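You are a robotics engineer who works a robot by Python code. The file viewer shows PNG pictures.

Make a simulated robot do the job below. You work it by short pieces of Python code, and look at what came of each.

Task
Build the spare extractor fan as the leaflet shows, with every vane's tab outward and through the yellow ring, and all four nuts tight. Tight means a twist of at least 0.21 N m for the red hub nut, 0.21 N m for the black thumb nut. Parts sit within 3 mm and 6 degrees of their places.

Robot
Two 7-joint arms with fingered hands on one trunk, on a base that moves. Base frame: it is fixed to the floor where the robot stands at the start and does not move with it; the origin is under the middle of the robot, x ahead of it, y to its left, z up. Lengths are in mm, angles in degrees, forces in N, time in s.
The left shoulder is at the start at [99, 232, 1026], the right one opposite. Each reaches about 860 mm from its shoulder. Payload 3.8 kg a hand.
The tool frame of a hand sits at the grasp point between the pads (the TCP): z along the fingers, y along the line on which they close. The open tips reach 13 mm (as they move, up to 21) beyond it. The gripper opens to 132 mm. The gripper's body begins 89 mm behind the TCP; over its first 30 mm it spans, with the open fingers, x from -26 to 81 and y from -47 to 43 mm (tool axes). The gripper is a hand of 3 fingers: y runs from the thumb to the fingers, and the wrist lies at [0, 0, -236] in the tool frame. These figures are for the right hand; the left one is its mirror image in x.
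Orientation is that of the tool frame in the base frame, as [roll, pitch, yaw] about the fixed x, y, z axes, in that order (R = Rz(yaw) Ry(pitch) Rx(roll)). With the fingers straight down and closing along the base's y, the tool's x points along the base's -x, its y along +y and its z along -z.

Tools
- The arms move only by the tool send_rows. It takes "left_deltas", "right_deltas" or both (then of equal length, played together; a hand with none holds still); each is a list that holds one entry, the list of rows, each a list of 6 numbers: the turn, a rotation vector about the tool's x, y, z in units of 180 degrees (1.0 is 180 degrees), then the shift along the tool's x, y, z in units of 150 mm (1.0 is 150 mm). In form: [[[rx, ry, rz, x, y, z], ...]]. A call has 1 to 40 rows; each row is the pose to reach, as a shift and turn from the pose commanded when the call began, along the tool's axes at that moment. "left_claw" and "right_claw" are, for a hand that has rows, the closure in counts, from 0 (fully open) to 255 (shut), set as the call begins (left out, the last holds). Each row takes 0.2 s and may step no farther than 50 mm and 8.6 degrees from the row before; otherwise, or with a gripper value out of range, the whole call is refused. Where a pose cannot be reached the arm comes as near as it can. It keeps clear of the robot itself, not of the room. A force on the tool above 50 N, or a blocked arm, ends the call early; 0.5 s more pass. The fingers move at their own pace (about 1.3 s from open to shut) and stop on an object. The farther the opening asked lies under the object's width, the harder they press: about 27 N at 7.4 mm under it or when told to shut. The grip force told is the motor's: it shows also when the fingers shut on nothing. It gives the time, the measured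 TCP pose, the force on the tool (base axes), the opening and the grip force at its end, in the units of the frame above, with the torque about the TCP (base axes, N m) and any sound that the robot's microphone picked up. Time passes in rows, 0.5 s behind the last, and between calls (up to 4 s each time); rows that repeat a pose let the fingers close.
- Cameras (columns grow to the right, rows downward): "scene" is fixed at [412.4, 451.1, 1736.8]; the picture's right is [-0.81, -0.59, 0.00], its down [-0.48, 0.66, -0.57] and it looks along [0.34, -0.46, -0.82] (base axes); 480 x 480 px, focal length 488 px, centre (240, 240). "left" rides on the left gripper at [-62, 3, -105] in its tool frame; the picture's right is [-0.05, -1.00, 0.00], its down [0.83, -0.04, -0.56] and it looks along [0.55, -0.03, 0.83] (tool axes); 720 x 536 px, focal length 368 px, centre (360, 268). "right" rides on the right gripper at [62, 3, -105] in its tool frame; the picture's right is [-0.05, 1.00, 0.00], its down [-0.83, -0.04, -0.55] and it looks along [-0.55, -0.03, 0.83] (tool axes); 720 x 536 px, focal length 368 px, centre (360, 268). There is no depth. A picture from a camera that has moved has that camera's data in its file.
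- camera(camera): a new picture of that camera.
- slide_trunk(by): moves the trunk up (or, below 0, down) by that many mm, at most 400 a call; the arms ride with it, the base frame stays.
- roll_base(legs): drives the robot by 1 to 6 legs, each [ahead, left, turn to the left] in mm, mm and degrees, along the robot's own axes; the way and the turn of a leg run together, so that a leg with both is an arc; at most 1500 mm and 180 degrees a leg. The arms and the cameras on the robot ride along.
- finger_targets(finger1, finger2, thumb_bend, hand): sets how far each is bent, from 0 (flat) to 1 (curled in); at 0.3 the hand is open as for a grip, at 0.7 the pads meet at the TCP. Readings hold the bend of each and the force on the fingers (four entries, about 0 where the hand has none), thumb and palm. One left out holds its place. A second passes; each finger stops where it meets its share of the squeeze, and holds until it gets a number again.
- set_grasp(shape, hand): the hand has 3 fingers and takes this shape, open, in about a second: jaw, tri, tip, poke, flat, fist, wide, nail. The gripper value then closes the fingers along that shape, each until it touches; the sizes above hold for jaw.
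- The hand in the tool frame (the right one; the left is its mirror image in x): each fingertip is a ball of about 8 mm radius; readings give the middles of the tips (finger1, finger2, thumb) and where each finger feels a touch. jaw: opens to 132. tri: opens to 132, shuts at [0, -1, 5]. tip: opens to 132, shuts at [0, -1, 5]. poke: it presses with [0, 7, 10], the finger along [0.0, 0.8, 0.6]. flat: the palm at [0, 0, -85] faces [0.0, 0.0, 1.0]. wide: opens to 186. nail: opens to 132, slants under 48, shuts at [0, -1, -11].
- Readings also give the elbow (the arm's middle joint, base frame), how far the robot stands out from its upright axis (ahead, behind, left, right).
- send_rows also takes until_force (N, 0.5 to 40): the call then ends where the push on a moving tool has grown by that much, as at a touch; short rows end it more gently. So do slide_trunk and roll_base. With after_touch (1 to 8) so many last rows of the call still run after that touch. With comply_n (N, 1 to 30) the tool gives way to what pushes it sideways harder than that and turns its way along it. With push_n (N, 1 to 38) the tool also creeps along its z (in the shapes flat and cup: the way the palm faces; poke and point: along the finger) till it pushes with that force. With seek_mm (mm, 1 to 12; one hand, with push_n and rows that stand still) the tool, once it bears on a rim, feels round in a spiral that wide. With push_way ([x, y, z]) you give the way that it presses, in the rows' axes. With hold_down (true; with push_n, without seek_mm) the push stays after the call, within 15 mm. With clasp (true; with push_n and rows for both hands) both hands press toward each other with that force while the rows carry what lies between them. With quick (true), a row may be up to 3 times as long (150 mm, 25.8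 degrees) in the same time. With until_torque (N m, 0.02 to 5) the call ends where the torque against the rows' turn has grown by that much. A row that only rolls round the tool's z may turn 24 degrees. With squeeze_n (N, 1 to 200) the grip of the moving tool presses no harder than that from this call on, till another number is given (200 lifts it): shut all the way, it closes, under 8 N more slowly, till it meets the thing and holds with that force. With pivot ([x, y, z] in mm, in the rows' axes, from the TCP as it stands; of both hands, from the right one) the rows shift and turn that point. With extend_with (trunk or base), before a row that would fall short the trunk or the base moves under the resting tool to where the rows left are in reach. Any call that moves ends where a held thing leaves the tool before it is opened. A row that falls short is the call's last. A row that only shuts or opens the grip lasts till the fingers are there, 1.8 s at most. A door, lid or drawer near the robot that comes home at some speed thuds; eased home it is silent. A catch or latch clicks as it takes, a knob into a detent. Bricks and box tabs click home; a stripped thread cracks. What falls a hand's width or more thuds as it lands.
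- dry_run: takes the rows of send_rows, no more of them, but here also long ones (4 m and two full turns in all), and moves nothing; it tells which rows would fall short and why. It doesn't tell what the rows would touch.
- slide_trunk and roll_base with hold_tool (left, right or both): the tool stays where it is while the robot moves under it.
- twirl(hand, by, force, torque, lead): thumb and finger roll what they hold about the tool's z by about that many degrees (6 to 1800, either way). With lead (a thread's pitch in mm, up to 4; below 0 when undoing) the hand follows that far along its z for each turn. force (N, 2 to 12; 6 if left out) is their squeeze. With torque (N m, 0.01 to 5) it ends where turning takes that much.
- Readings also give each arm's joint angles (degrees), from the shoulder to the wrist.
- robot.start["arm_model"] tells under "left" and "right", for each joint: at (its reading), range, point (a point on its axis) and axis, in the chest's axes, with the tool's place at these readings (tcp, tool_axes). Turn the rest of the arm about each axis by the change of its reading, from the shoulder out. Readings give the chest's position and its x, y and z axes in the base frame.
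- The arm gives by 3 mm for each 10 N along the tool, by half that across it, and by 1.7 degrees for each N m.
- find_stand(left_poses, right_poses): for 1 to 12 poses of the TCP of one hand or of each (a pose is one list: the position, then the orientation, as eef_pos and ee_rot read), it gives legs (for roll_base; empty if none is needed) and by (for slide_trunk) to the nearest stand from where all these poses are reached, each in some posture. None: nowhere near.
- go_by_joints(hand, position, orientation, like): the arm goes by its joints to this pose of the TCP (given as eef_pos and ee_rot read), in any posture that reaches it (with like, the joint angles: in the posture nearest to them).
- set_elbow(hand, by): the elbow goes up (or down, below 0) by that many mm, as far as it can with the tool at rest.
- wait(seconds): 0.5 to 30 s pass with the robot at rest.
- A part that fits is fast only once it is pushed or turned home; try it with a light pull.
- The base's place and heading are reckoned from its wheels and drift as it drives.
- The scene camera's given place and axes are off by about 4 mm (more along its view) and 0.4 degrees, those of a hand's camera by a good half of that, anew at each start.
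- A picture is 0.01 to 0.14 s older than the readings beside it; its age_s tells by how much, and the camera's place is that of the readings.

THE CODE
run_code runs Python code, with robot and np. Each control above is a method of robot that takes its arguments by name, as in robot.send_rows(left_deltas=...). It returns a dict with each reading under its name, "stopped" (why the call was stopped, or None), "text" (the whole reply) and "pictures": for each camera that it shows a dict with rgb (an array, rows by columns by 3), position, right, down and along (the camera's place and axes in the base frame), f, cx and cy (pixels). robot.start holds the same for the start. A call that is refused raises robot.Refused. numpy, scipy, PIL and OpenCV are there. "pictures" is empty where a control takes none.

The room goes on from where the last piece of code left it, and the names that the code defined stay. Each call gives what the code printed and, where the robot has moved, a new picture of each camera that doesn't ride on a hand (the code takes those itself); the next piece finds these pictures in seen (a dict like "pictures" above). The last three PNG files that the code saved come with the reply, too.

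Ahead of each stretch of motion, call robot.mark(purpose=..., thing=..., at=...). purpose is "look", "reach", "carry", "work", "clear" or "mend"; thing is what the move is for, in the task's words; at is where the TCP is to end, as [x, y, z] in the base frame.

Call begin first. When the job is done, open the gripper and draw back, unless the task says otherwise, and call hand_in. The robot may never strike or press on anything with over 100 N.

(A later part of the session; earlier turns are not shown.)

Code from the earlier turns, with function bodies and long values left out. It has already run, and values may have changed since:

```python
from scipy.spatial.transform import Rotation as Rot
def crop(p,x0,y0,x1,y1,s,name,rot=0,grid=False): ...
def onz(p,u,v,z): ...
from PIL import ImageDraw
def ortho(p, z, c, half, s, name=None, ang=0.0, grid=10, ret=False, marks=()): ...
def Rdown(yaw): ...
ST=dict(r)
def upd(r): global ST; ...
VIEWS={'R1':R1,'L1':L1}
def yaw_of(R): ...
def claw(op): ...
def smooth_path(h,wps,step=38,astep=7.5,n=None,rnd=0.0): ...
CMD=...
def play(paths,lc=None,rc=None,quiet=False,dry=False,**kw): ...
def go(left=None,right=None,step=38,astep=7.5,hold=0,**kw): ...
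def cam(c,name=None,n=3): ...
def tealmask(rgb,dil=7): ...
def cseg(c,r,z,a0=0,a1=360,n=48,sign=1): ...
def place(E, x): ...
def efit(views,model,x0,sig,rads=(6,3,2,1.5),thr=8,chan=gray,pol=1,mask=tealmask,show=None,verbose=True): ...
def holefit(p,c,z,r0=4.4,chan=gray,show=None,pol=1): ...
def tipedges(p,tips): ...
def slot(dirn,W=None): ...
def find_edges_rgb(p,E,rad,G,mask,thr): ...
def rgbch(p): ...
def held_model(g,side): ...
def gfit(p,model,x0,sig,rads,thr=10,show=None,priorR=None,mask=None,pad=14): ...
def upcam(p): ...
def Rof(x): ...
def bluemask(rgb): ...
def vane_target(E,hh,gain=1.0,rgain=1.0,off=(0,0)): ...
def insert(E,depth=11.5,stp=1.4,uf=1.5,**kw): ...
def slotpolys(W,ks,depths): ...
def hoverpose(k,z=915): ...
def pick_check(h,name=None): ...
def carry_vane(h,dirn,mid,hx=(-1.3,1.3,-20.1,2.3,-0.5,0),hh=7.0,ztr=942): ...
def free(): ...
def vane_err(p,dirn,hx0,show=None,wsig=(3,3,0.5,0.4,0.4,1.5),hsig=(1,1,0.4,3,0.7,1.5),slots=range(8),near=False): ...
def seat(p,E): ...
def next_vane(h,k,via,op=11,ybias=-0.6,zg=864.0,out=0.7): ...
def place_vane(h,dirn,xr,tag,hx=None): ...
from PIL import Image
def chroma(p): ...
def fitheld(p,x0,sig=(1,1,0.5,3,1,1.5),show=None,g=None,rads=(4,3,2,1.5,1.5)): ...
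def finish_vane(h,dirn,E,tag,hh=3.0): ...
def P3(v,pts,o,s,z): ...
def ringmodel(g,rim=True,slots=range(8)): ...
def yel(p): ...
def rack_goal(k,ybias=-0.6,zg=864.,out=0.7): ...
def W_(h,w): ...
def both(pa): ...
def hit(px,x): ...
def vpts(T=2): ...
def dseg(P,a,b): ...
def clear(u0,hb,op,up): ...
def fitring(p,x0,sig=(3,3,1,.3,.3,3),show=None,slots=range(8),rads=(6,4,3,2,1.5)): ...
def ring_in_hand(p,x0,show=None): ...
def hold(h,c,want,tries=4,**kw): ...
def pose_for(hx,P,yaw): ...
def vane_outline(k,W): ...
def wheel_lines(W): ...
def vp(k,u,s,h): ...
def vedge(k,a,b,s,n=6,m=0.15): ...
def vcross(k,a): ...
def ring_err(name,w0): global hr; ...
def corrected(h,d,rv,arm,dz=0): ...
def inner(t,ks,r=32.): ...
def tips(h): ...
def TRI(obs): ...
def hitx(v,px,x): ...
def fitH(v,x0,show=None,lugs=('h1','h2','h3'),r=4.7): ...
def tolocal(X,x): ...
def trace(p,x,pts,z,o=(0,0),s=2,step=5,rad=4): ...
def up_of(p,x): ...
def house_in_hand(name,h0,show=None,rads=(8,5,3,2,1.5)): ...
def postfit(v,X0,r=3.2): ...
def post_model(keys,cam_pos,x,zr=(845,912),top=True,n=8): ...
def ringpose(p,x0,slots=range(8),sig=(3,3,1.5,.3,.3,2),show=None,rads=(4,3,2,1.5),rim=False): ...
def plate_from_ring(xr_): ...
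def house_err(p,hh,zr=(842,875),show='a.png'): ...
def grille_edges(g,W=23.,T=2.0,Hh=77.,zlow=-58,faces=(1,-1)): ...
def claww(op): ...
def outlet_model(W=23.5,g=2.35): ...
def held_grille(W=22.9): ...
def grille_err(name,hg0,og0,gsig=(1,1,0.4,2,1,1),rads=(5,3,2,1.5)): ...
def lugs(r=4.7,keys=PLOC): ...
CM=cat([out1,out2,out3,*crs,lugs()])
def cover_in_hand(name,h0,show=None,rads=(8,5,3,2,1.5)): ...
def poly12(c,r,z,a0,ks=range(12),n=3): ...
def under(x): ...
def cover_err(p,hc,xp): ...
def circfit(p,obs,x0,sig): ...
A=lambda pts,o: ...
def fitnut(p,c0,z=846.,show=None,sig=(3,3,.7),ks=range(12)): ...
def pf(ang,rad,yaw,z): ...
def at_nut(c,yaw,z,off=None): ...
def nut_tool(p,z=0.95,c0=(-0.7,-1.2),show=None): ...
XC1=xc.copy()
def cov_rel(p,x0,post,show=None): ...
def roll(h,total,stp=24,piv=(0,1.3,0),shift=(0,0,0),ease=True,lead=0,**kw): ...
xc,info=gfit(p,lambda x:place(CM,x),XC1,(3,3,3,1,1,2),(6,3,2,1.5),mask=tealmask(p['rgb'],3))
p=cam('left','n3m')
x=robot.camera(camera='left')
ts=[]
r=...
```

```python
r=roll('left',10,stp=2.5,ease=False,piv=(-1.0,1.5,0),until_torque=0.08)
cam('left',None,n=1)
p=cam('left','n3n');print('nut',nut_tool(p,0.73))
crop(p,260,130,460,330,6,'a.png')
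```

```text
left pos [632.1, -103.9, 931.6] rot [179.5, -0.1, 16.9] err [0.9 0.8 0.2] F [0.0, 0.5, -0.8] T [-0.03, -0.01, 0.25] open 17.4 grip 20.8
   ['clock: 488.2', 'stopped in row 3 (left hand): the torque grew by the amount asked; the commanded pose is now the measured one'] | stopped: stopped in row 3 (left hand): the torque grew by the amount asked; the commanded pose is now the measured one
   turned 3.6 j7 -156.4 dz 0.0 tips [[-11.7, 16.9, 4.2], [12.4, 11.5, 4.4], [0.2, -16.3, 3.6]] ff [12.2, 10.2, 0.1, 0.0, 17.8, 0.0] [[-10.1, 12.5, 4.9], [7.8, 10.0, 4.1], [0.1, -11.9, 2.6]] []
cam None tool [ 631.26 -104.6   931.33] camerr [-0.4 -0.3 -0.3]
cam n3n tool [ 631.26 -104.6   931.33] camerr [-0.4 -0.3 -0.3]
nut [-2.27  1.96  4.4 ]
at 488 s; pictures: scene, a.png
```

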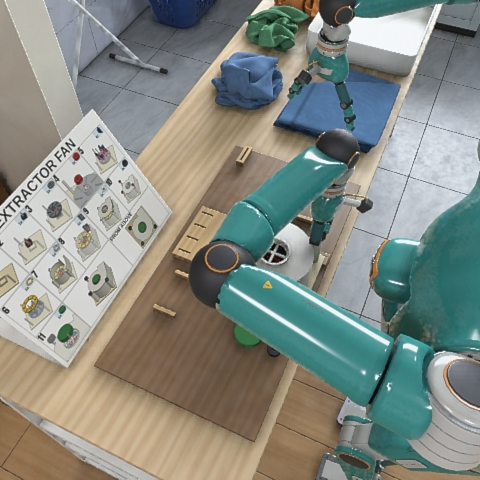

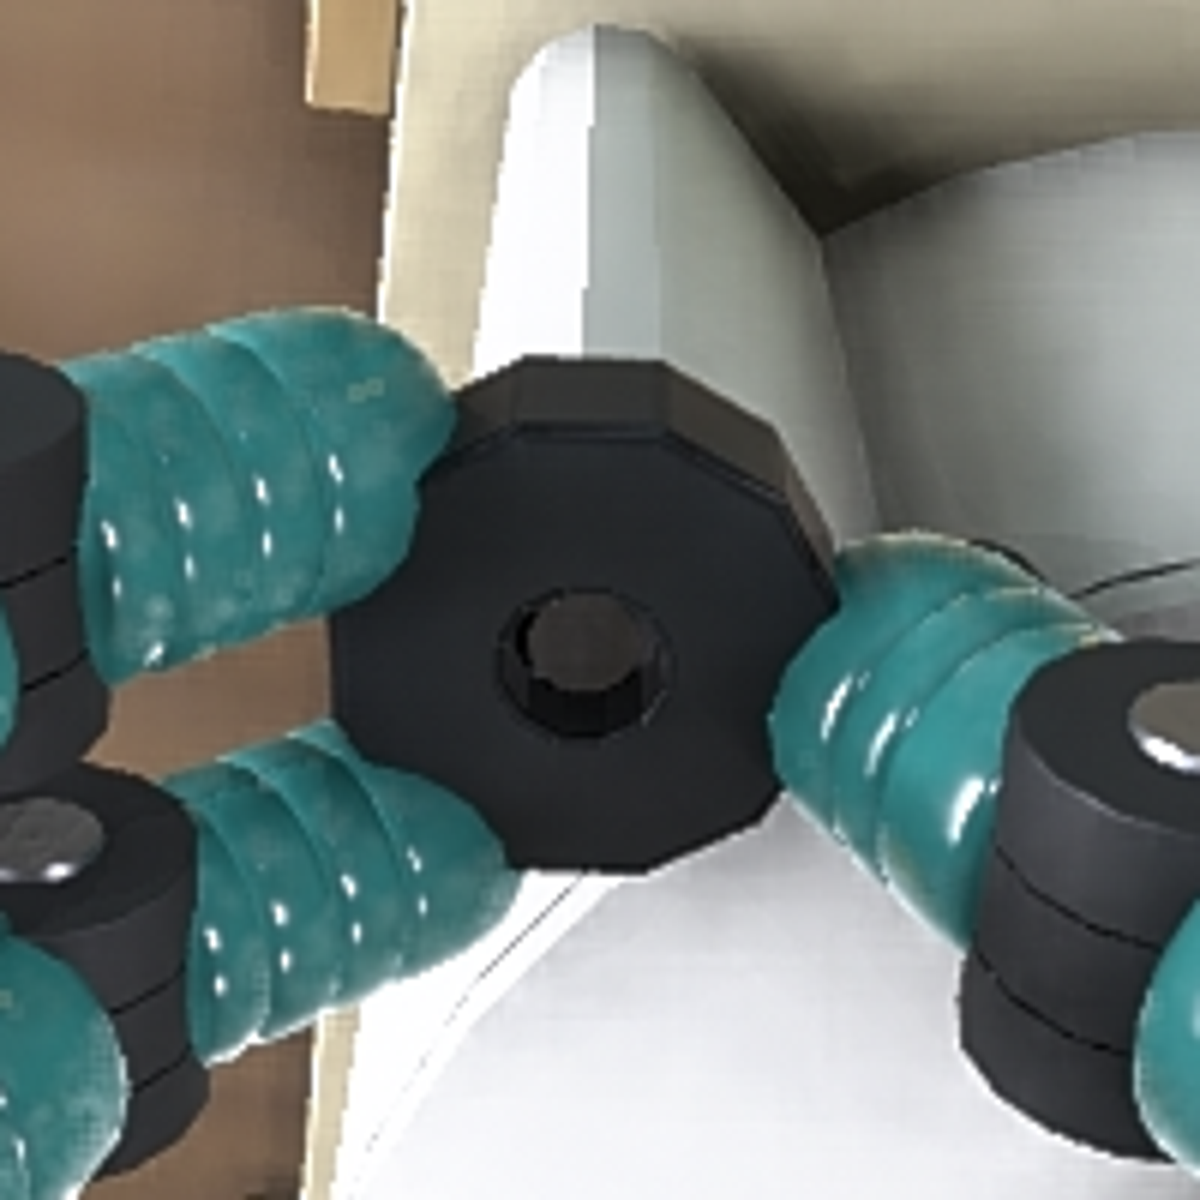

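```python
pv=VIEWS['cv_r9']
n1r=holefit(pv,(796,72),846.);print(n1r)
I=ortho(pv,842.,n1r[:2],55,9,grid=10)
d=ImageDraw.Draw(I)
def P2(x,y,c=n1r,h=55,s=9): return ((h-(y-c[1]))*s,(h-(x-c[0]))*s)
def drawhand(d,yaw,op,col,c=n1r):
    Rr=Rdown(yaw);t=np.r_[c[:2],0]-Rr@np.array([0,1.0,0]);b=op/2+8.3
    for q in [(-12,b),(12,b),(0,-b-0.7)]:
        X=t+Rr@np.r_[q,0];u,v=P2(X[0],X[1]);d.ellipse([u-72,v-72,u+72,v+72],outline=col)
        sg=np.sign(q[1]);a=t+Rr@np.r_[q[0]-5.3,q[1]+sg*3,0];e=t+Rr@np.r_[q[0]+5.3,q[1]+sg*3,0];d.line([P2(a[0],a[1]),P2(e[0],e[1])],fill=col)
drawhand(d,-120,30,(255,0,0));drawhand(d,30,30,(0,255,0))
I.save('a.png')
for k in ['L40','L42']:
    print(k,VIEWS[k]['tool'][0])
ortho(VIEWS['L42'],842.,n1r[:2],55,9,'b.png')
```

```text
fit [794.44  73.27   4.21] 
  +- [0.07 0.06 0.05] n 36 / 36 mad 0.13
[794.44  73.27   4.21]
L40 [822.16  -1.29 864.39]
L42 [813.66  37.56 871.43]
at 488 s; pictures: a.png, b.png
```

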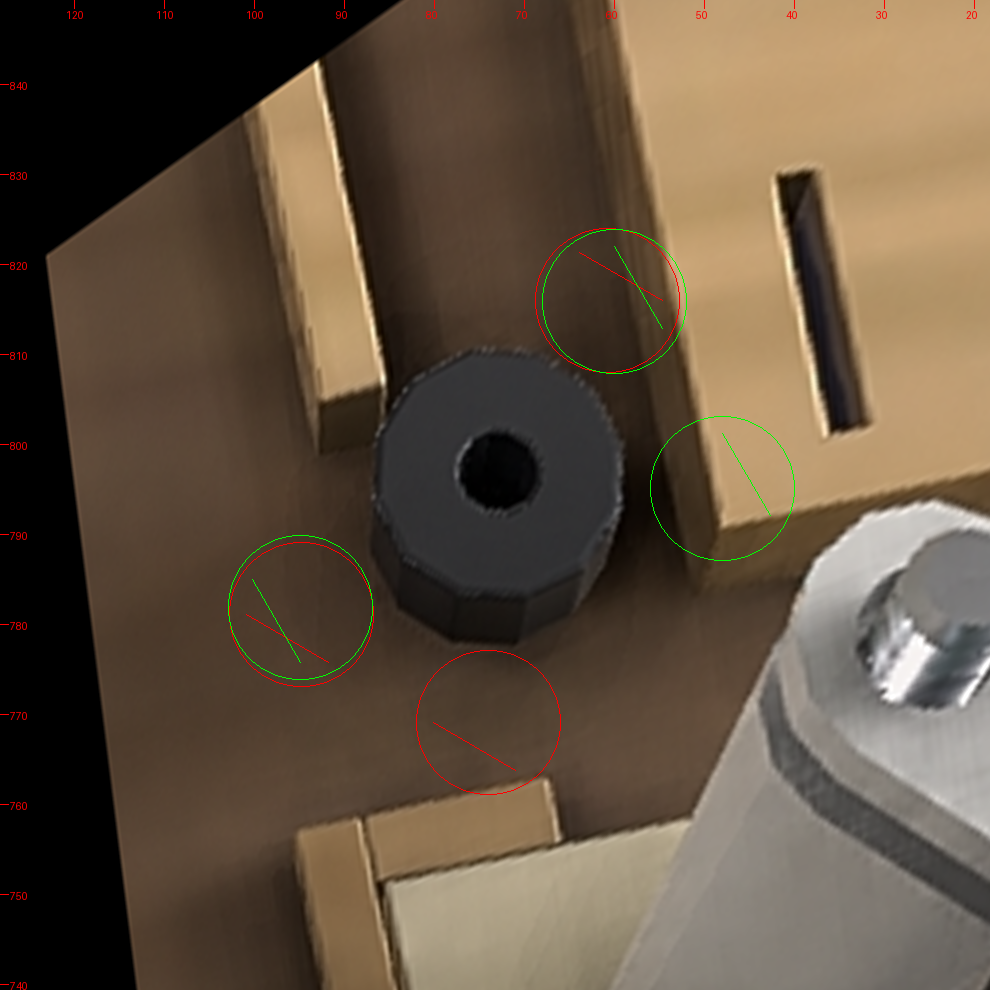

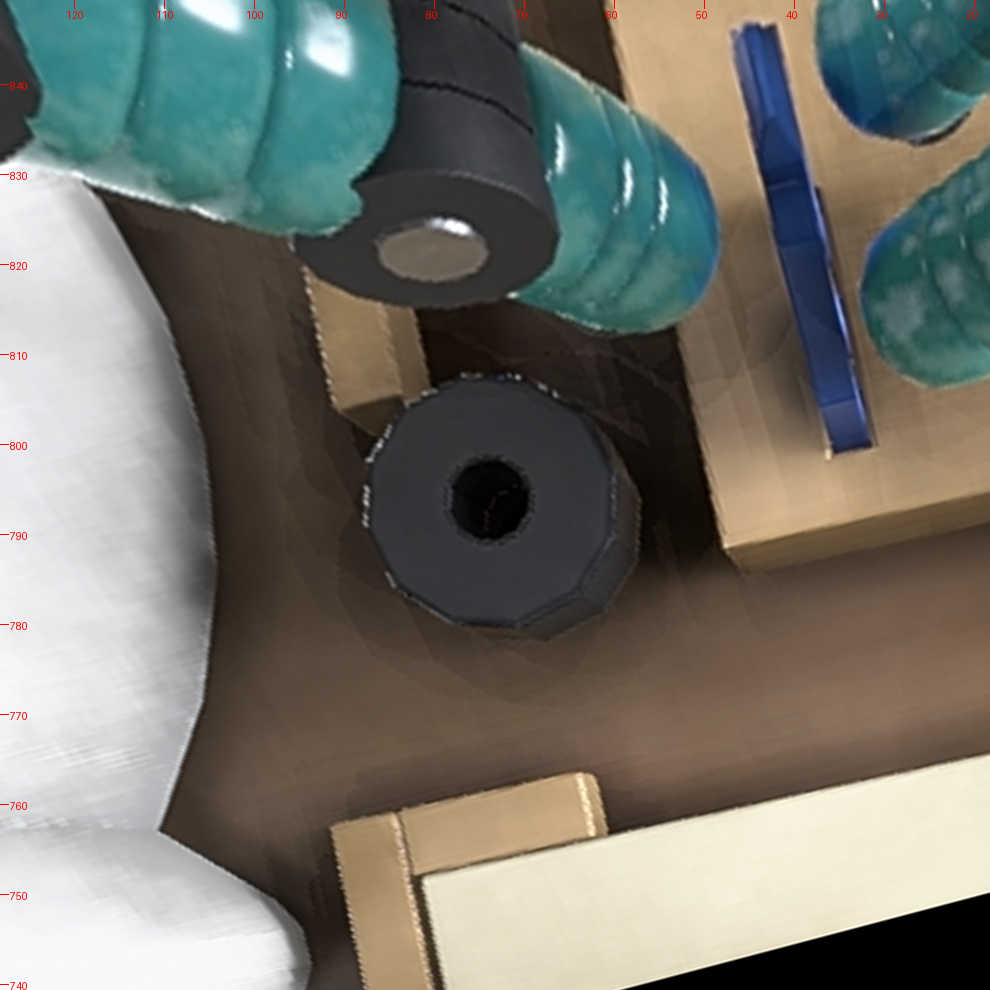

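```python
def torows(p0,R0_,poses):
    out=[];prev=np.zeros(3)
    for p_,R_ in poses:
        rv=Rot.from_matrix(R0_.T@R_).as_rotvec();n=np.linalg.norm(rv)
        if n>1e-6:
            alt=rv*(1-2*np.pi/n)
            if np.linalg.norm(alt-prev)<np.linalg.norm(rv-prev): rv=alt
        prev=rv;out.append(list(map(float,np.r_[rv/np.pi,R0_.T@(np.array(p_)-p0)/150])))
    return out
N1=np.array([795.2,72.8])
p0,R0=CMD['left']
w=[(p0+[0,0,22],Rdown(22)),(np.array([660,-75,975.]),Rdown(90)),(np.array([735,10,978.]),Rdown(190)),(np.array([790,66,955.]),Rdown(255)),at_nut(N1,-82,885,(0,1.0))]
path=[(p0,R0)]+smooth_path('left',w,step=24,astep=18)
for a in path: print(a[0].round(0),round(yaw_of(a[1])))
x=robot.dry_run(left_deltas=[torows(p0,R0,path)]);print(x['text'][:500])
```

```text
[ 631. -105.  931.] 17
[ 631. -105.  942.] 19
[ 635. -101.  956.] 30
[642. -94. 961.] 47
[649. -86. 967.] 64
[656. -79. 972.] 81
[666. -68. 975.] 98
[678. -54. 976.] 115
[691. -40. 976.] 131
[704. -25. 977.] 148
[716. -11. 977.] 165
[729.   3. 978.] -178
[742.  18. 975.] -161
[757.  32. 969.] -144
[771.  47. 963.] -128
[785.  61. 957.] -111
[791.  67. 940.] -100
[793.  70. 918.] -93
[795.  72. 896.] -86
[796.  73. 885.] -82
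every row is in reach
left fingertips at the last pose, as now bent (base frame): [[778.0, 82.0, 881.0], [787.0, 59.0, 882.0], [813.0, 75.0, 883.0]]
at 488 s; pictures: scene
```

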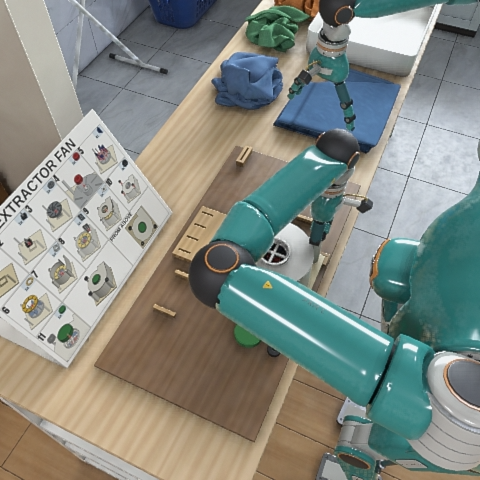

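```python
RN1=Rdown(-82)@Rot.from_euler('x',-3,degrees=True).as_matrix()
def at_n1(c,z,off=(0,1.0)):
    q=RN1@np.array([off[0],off[1],4.5]);return np.array([c[0]-q[0],c[1]-q[1],z]),RN1
w[-1]=at_n1(N1,884)
path=[(p0,R0)]+smooth_path('left',w,step=24,astep=18)
robot.mark(purpose='clear',thing='black thumb nut',at=[631,-105,955])
r=play({'left':[(p0,R0)]},lc=claw(30))
robot.mark(purpose='reach',thing='black thumb nut',at=at_n1(N1,845.5)[0].tolist())
r=play({'left':path[1:]},quick=True)
print(ST['left_joint angles'],ST['left_fingertips'])
cam('left',None,n=1)
p=cam('left','n1a');Image.fromarray(p['rgb']).resize((1440,1072),Image.BICUBIC).save('a.png')
x=holefit(p,N1,845.5)
```

```text
left pos [631.9, -104.0, 931.6] rot [179.6, -0.1, 16.4] err [0.7 0.7 0.2] F [-0.3, 0.4, 0.3] T [0.0, -0.02, -0.02] open 31.4 grip 0.1
   ['clock: 489.4'] | stopped: None
left pos [796.4, 72.8, 885.0] rot [177.2, 0.1, -82.1] err [-0.  -0.2  1. ] F [-0.1, 0.4, 0.0] T [0.0, -0.01, 0.02] open 30.4 grip 0.0
   ['clock: 493.8'] | stopped: None
[98.5, 37.2, -80.2, 81.1, -86.7, 83.4, 62.4] [[-12.4, 23.2, 5.8], [11.9, 23.4, 5.3], [0.1, -24.2, 4.3]]
cam None tool [796.4   72.62 884.24] camerr [-0.  -0.8 -0. ]
cam n1a tool [796.4   72.62 884.24] camerr [-0.  -0.8 -0. ]
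fit [793.9   72.34   4.45] 
  +- [0.06 0.07 0.05] n 36 / 36 mad 0.13
at 494 s; pictures: scene, a.png
```

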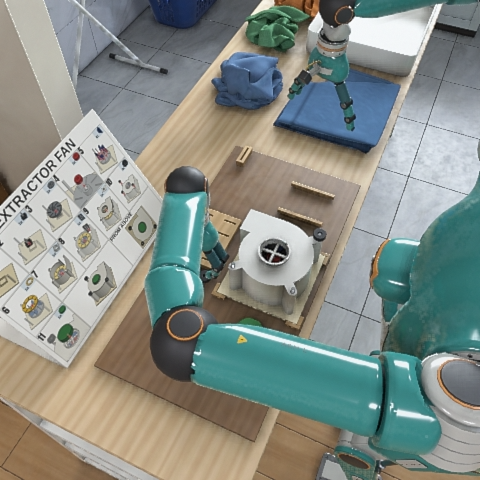

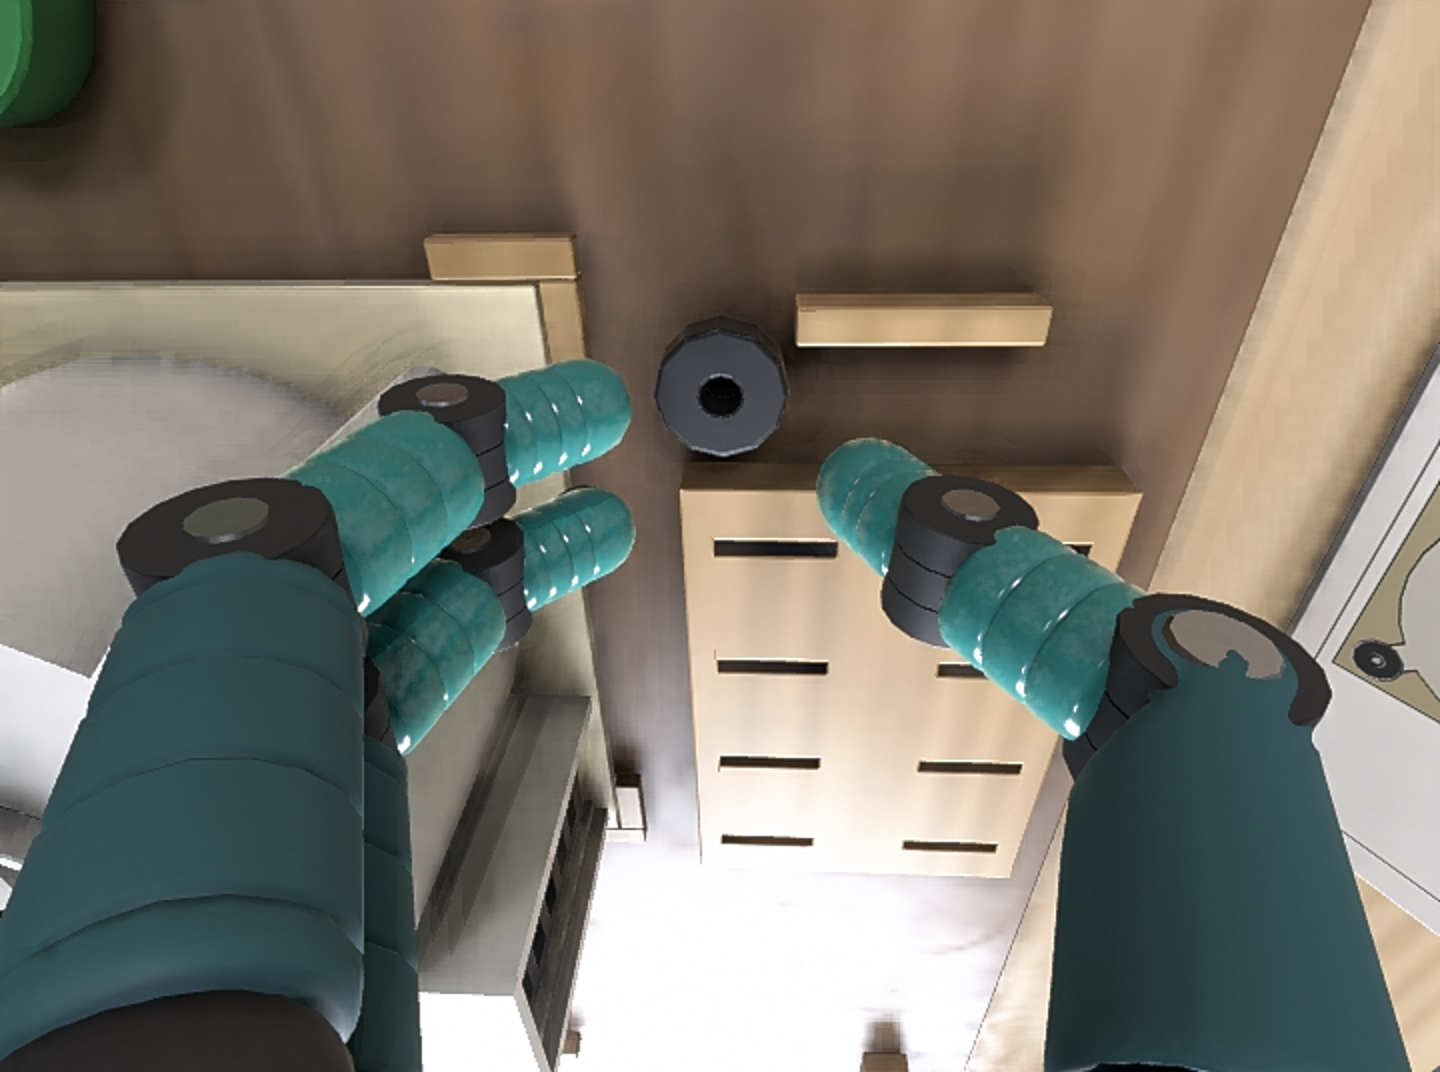

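```python
N1=x[:2].copy()
for nm,u,v,z in [('jig outer corner',579/2,277/2,837),('jig edge',583/2,345/2,837),('strip a',796/2,345/2,841),('strip b',1045/2,345/2,841),('rack a',681/2,489/2,843.5),('rack b',1141/2,492/2,843.5),('plate corner',536/2,286/2,838.5)]:
    X=onz(p,u,v,z);print(nm,X.round(1),(X[:2]-N1).round(1))
I=ortho(p,840.,N1,55,9,grid=10);d=ImageDraw.Draw(I)
Pt,Rt=at_n1(N1,845.5,(0,1.5))
for q in ST['left_fingertips']:
    X=Pt+Rt@np.array(q);u,v=P2(X[0],X[1],c=N1);d.ellipse([u-72,v-72,u+72,v+72],outline=(255,0,0));print(X.round(1),np.linalg.norm(X[:2]-N1).round(1))
I.save('a.png')
for yk in (56.7,59):
    K=Pt+Rt@np.array([0,yk,-46]);print('knuckle to lug',(np.array([730.2,54.6])-K[:2])@(Rdown(-82)[:2,1])-9.3)
```

```text
jig outer corner [761.3  88.2 837. ] [-32.6  15.8]
jig edge [763.3  74.3 837. ] [-30.6   1.9]
strip a [806.8  84.9 841. ] [13.  12.5]
strip b [855.4  95.1 841. ] [61.5 22.7]
rack a [789.3  47.9 843.5] [ -4.6 -24.5]
rack b [888.4  69.2 843.5] [94.5 -3.2]
plate corner [753.1  85.1 838.5] [-40.8  12.8]
[770.6  81.6 840.9] 25.0
[773.9  57.5 841.4] 24.9
[819.3  75.8 839.9] 25.7
knuckle to lug 3.7644038911131474
knuckle to lug 1.4675559611776237
at 494 s; pictures: a.png
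```

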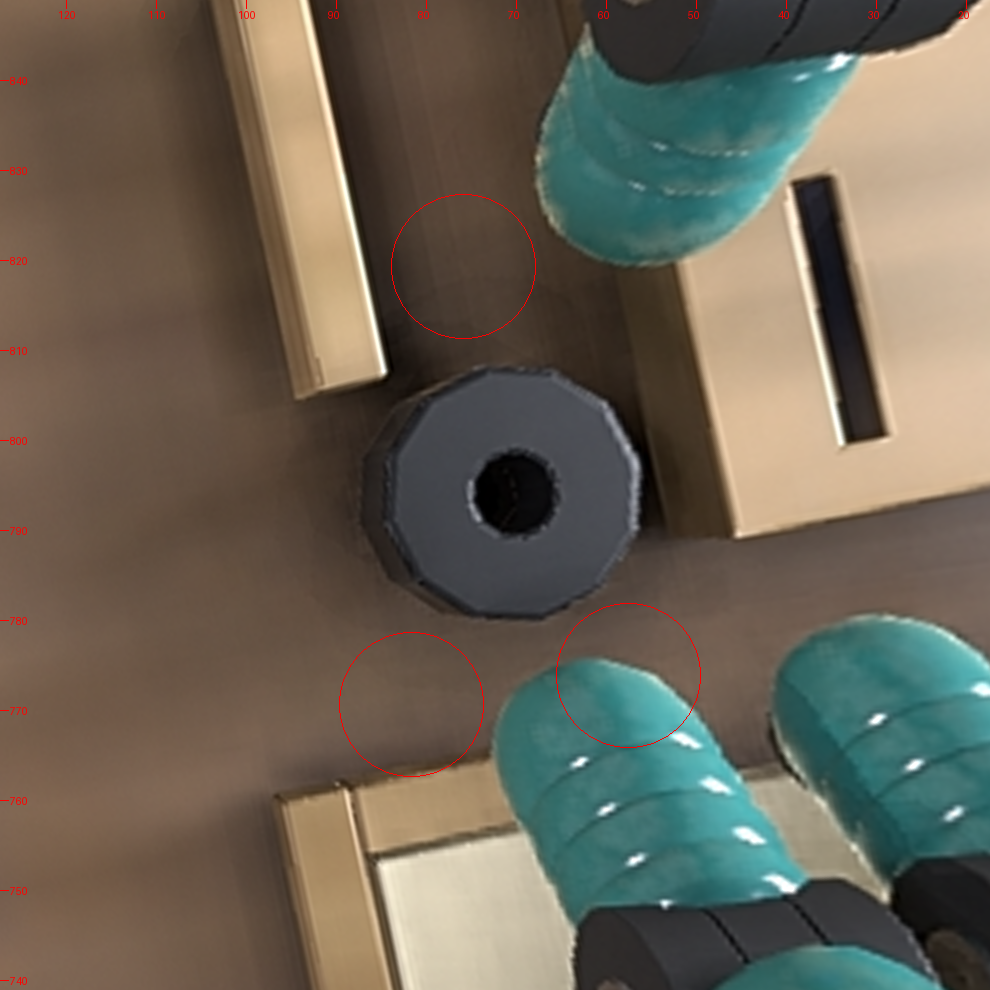

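```python
r=play({'left':[at_n1(N1,z,(0,2.0)) for z in (880,875,870,865,860,855,851,848,846,845.2)]},until_force=3)
cam('left',None,n=1)
p=cam('left','n1b');crop(p,240,130,480,330,5,'a.png');print(ST['left_finger forces'],r.get('left_touch'))
print('nut',nut_tool(p,845.5-p['tool'][0][2],c0=(0,-2)))
```

```text
left pos [796.3, 72.2, 844.4] rot [177.2, 0.1, -82.1] err [-0.6 -0.3 -1.5] F [0.6, -0.2, -0.2] T [0.03, 0.01, -0.02] open 30.4 grip 0.1
   ['clock: 496.1'] | stopped: None
cam None tool [796.11  72.73 845.13] camerr [-1.7  0.8 -1.1]
cam n1b tool [796.11  72.73 845.13] camerr [-1.7  0.8 -1.1]
[0.0, 0.0, 0.0, 0.0, 0.0, 0.0] None
nut [-0.67  2.68  4.57]
at 496 s; pictures: scene, a.png
```

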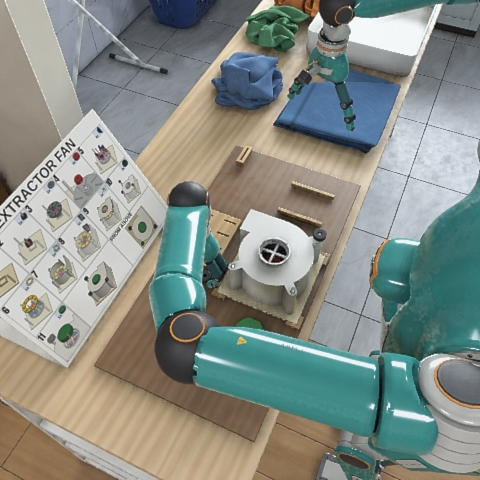

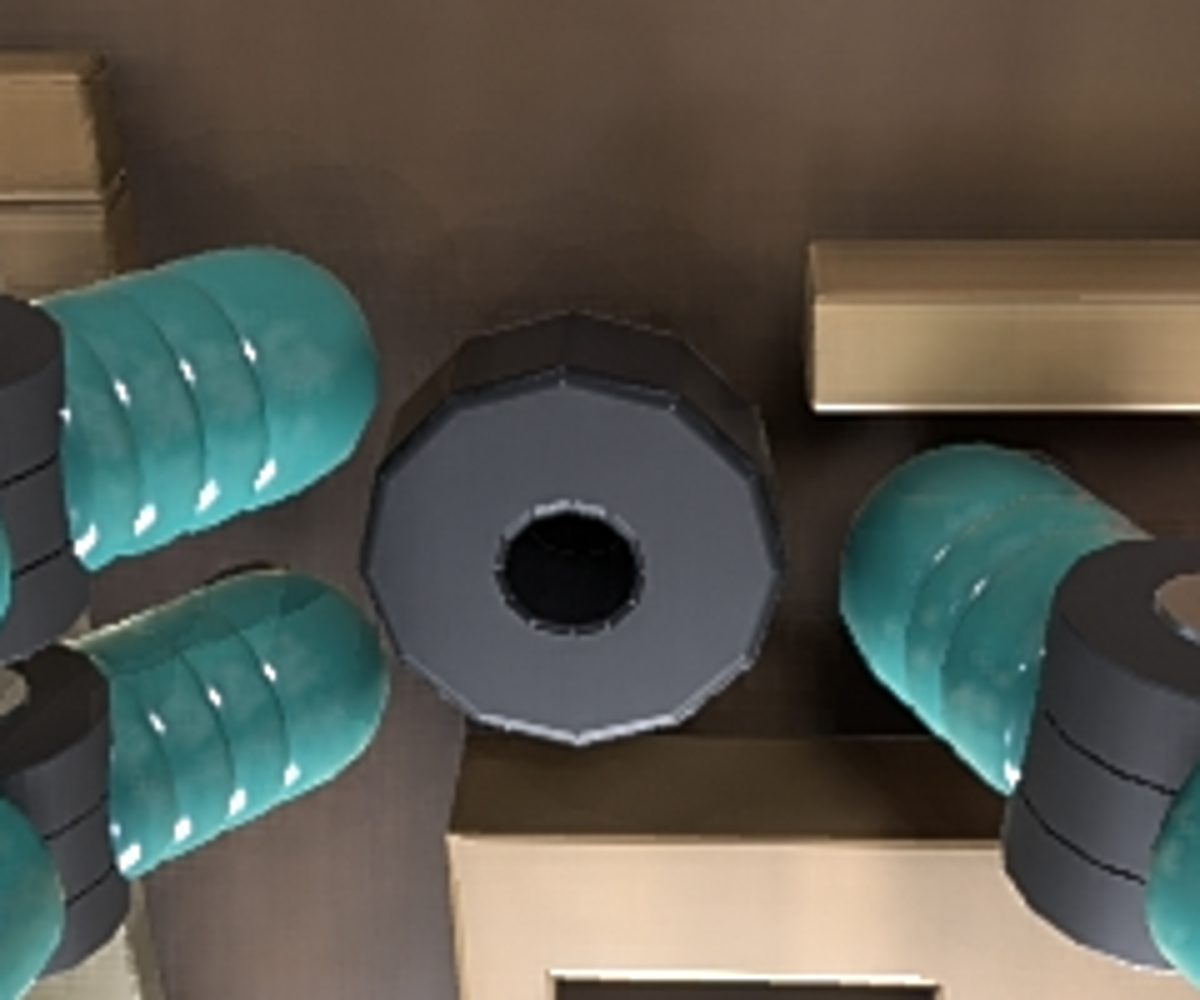

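```python
r=hold('left',255,8,3,squeeze_n=12)
cam('left',None,n=1)
p=cam('left','n1c');crop(p,290,130,430,290,8,'a.png')
print('nut',nut_tool(p,845.5-p['tool'][0][2]))
```

```text
left pos [796.3, 72.0, 844.6] rot [177.2, 0.1, -82.1] err [-0.6 -0.5 -1.3] F [0.1, -1.1, -0.4] T [-0.02, 0.0, -0.01] open 20.1 grip 11.5
   ['clock: 497.3'] | stopped: None
   tips [[-12.0, 17.0, 4.3], [12.0, 16.9, 4.8], [-0.2, -18.2, 4.1]] ff [6.4, 5.8, 0.1, 0.0, 11.2, 0.0] {'left_touch': [[-7.8, 12.9, 5.0], [7.0, 12.5, 4.9], [-0.6, -12.0, 4.2]]}
cam None tool [796.13  72.63 845.26] camerr [-1.6  0.7 -0.9]
cam n1c tool [796.13  72.63 845.26] camerr [-1.6  0.7 -0.9]
nut [-0.48  1.28  4.65]
at 497 s; pictures: scene, a.png
```

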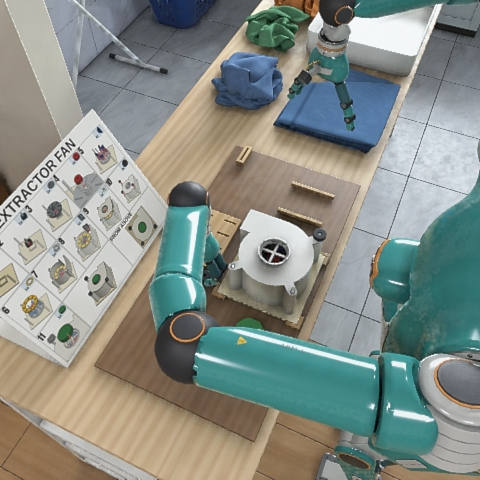

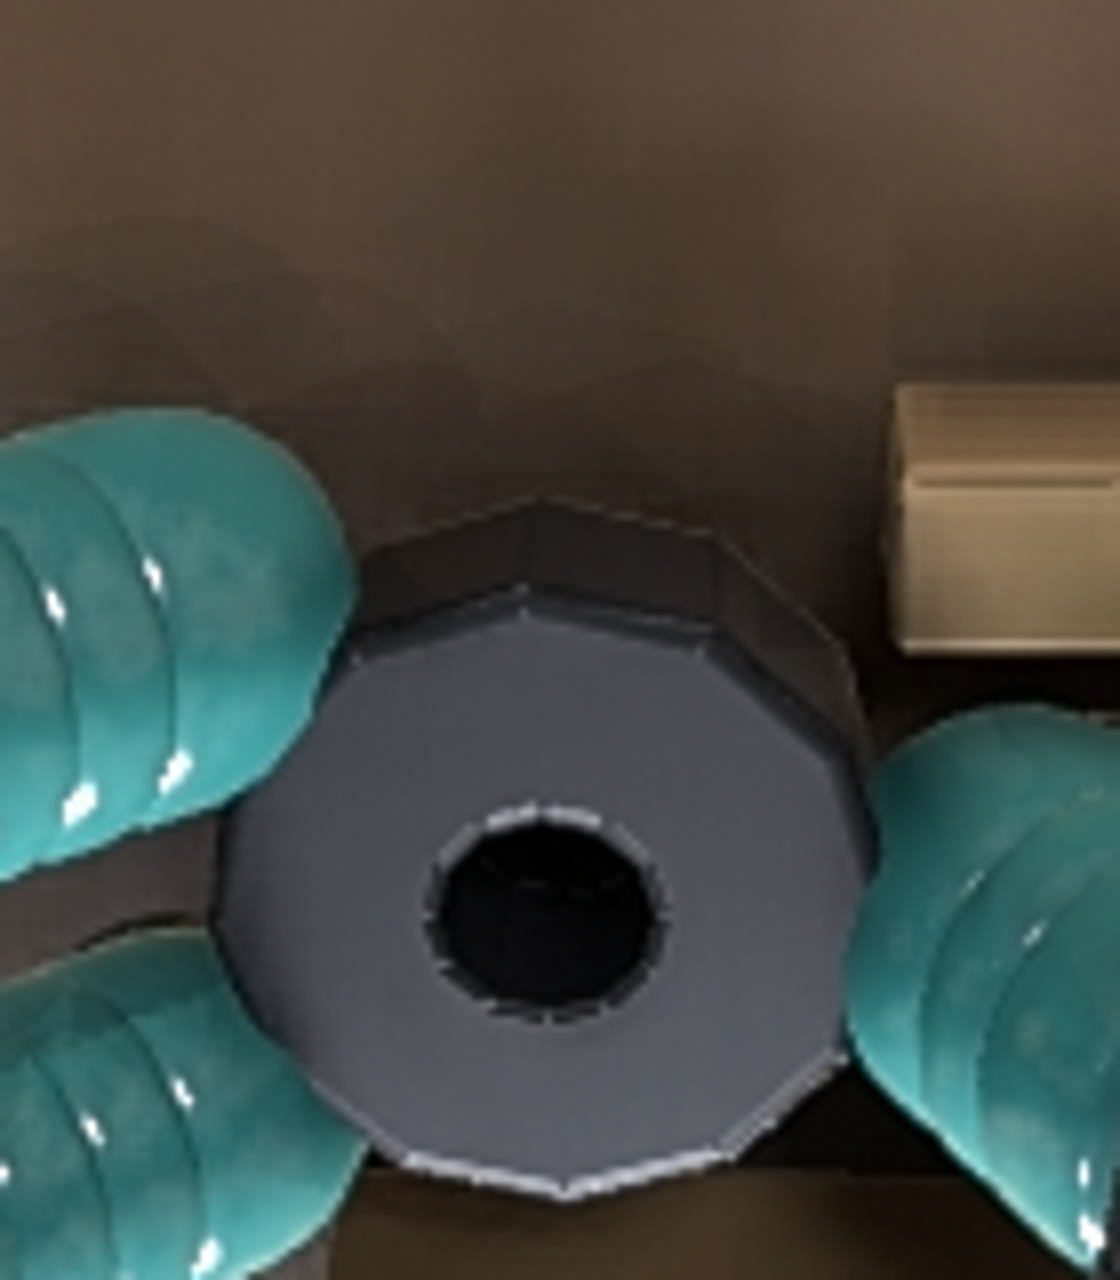

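```python
def lean(yaw,a): return Rdown(yaw)@Rot.from_euler('x',a,degrees=True).as_matrix()
def at_post(c,yaw,z,a,off):
    Rr=lean(yaw,a);q=Rr@np.array([off[0],off[1],0]);return np.array([c[0]-q[0],c[1]-q[1],z]),Rr
P3=np.array([730.4,54.4])
p0,R0=CMD['left']
w=[(p0+[0.5,0,24],R0),(p0+[0,0,100],lean(-62,-3)),(np.array([775,67,978.]),lean(-36,-3)),at_post(P3,0,987,-3,(-0.1,1.3))]
go(left=w,step=26,astep=8,dry=True)
robot.mark(purpose='carry',thing='black thumb nut',at=[P3[0],P3[1],938])
r=go(left=w,step=26,astep=8)
print(ST['left_joint angles'],ST['left_fingertips'],ST['left_finger forces'])
cam('left',None,n=1)
p=cam('left','n1d');Image.fromarray(p['rgb']).resize((1440,1072),Image.BICUBIC).save('a.png')
print('nut',nut_tool(p,0.3))
crop(p,290,130,430,290,8,'b.png')
```

```text
14 every row is in reach
left pos [729.5, 55.4, 988.1] rot [177.2, -0.1, -0.2] err [-1.  -0.3  1.1] F [0.2, 0.6, -0.9] T [-0.01, -0.03, 0.01] open 19.6 grip 12.5
   ['clock: 500.6'] | stopped: None
[109.1, 47.7, -78.5, 102.4, -78.1, 83.8, 157.7] [[-12.0, 17.0, 4.3], [12.0, 16.9, 4.8], [-0.2, -18.2, 4.1]] [6.5, 5.8, 0.0, 0.0, 11.0, 0.0]
cam None tool [729.6  55.3 987.6] camerr [-1.7 -0.9  0.8]
cam n1d tool [729.6  55.3 987.6] camerr [-1.7 -0.9  0.8]
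nut [-0.58  1.36  4.16]
at 501 s; pictures: scene, a.png, b.png
```

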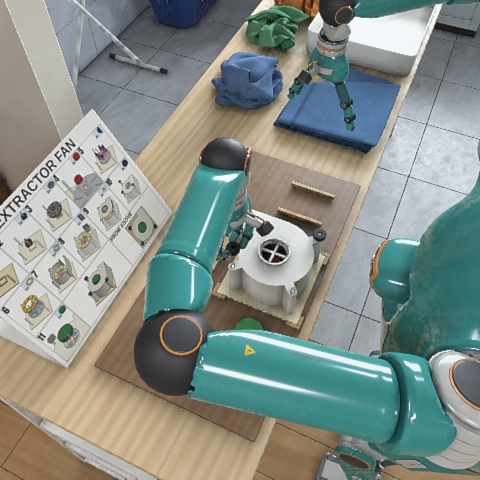

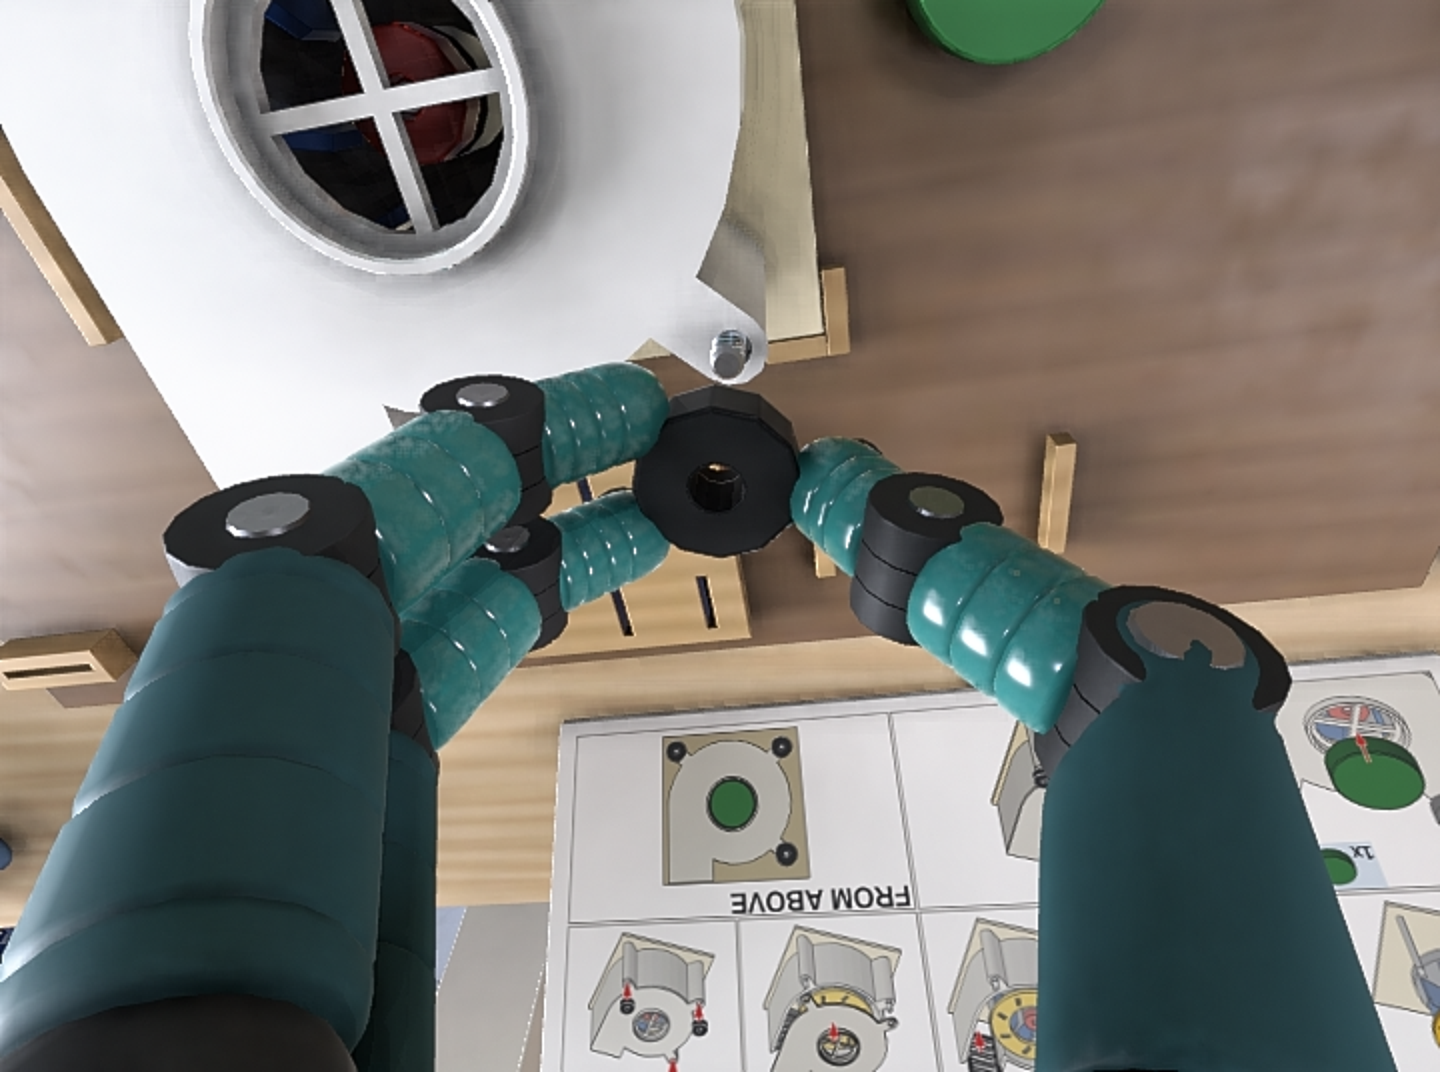

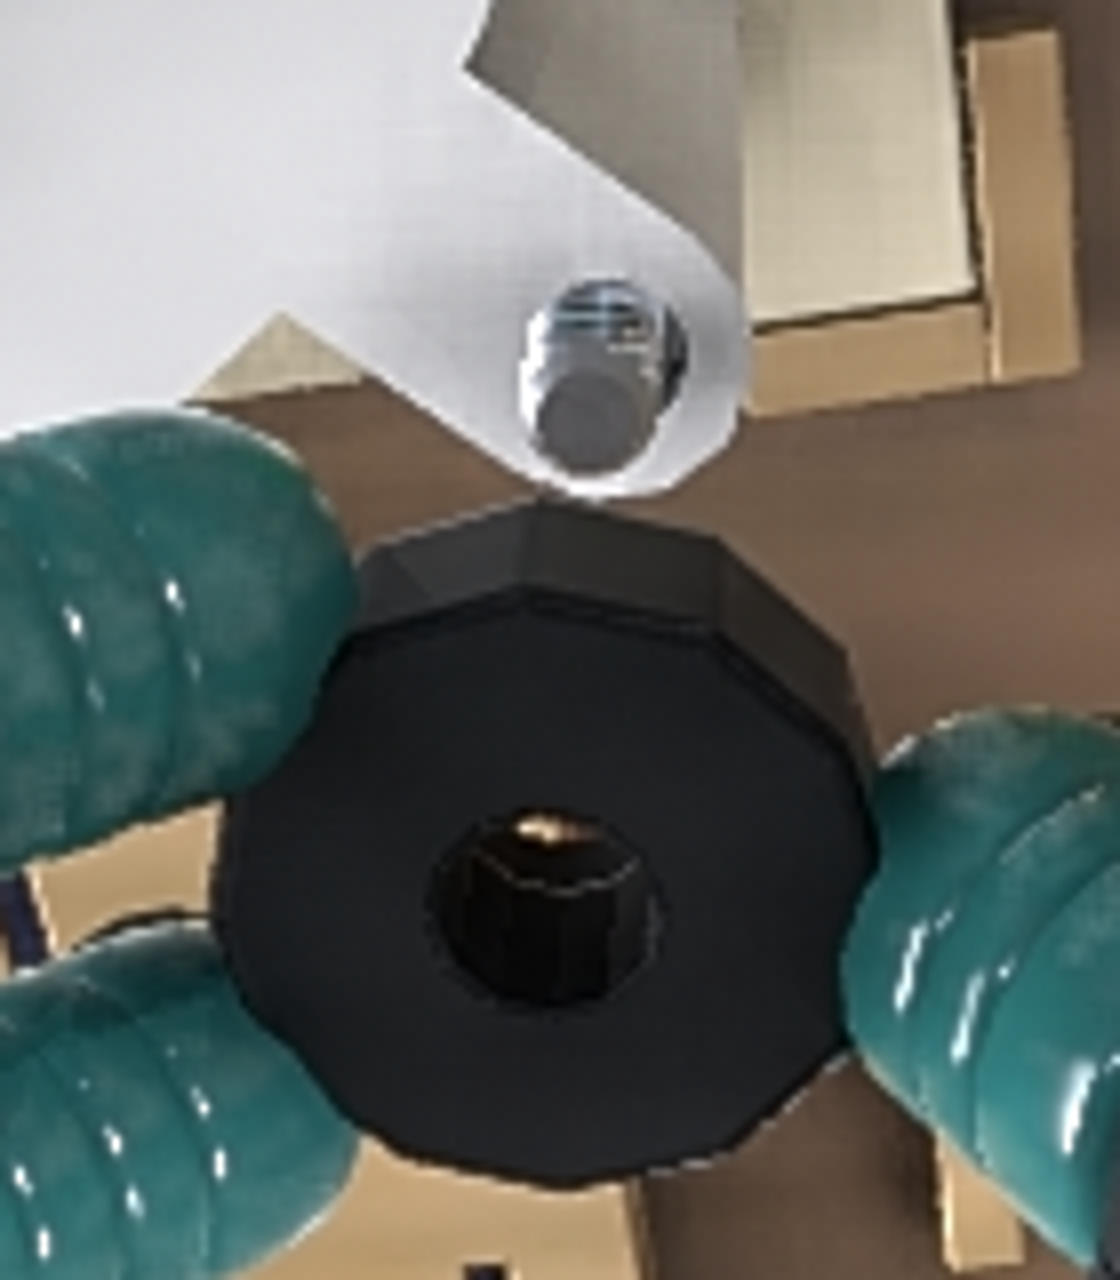

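```python
t=onz(p,290+585/8,130+422/8,929.8);print('tip',t)
x=efit(p,lambda x,i:cseg(x[:2],x[2],929.8,n=24),[t[0],t[1],3],[2,2,0.3],rads=(2,1.5),thr=4);P3=x[:2].copy()
XC3,info=gfit(p,lambda x:place(CM,x),[680,-26.5,918.8,0,0,9.9],(3,3,1,0.15,0.15,2),(6,3,2,1.5),mask=tealmask(p['rgb'],3));print(XC3,info)
r=go(left=[at_post(P3,3,948,0,(-0.2,1.0))],step=12,astep=4)
cam('left',None,n=1)
p=cam('left','n1e');print('nut',nut_tool(p,-0.3))
e=cov_rel(p,XC3,P3,show='a.png');crop(p,290,130,430,290,8,'b.png');print(ST['left_joint angles'])
```

```text
tip [729.9   53.15 929.8 ]
fit [730.11  53.49   3.16] 
  +- [0.08 0.1  0.07] n 23 / 24 mad 0.14
[679.52 -26.34 919.22  -0.02   0.02  10.39] {'n': 56, 'N': 143, 'mad': 0.17, 'sd': array([0.07, 0.11, 0.22, 0.1 , 0.13, 0.11])}
left pos [730.6, 54.1, 946.4] rot [-179.9, -0.2, 2.7] err [ 0.3 -0.4 -1.6] F [1.1, 0.4, -0.3] T [0.01, -0.01, -0.02] open 19.6 grip 12.2
   ['clock: 502.0'] | stopped: None
cam None tool [729.57  54.18 947.32] camerr [-2.1 -0.6 -0.7]
cam n1e tool [729.57  54.18 947.32] camerr [-2.1 -0.6 -0.7]
nut [-0.29  1.36  4.2 ]
cover [678.99 -26.91 918.87  -0.02  -0.01  10.28] 28 0.2 post [729.72  52.84]
post in tool [ 0.02  1.38 17.87]
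[107.0, 44.7, -81.9, 102.3, -82.7, 82.3, 162.6]
at 502 s; pictures: scene, a.png, b.png
```

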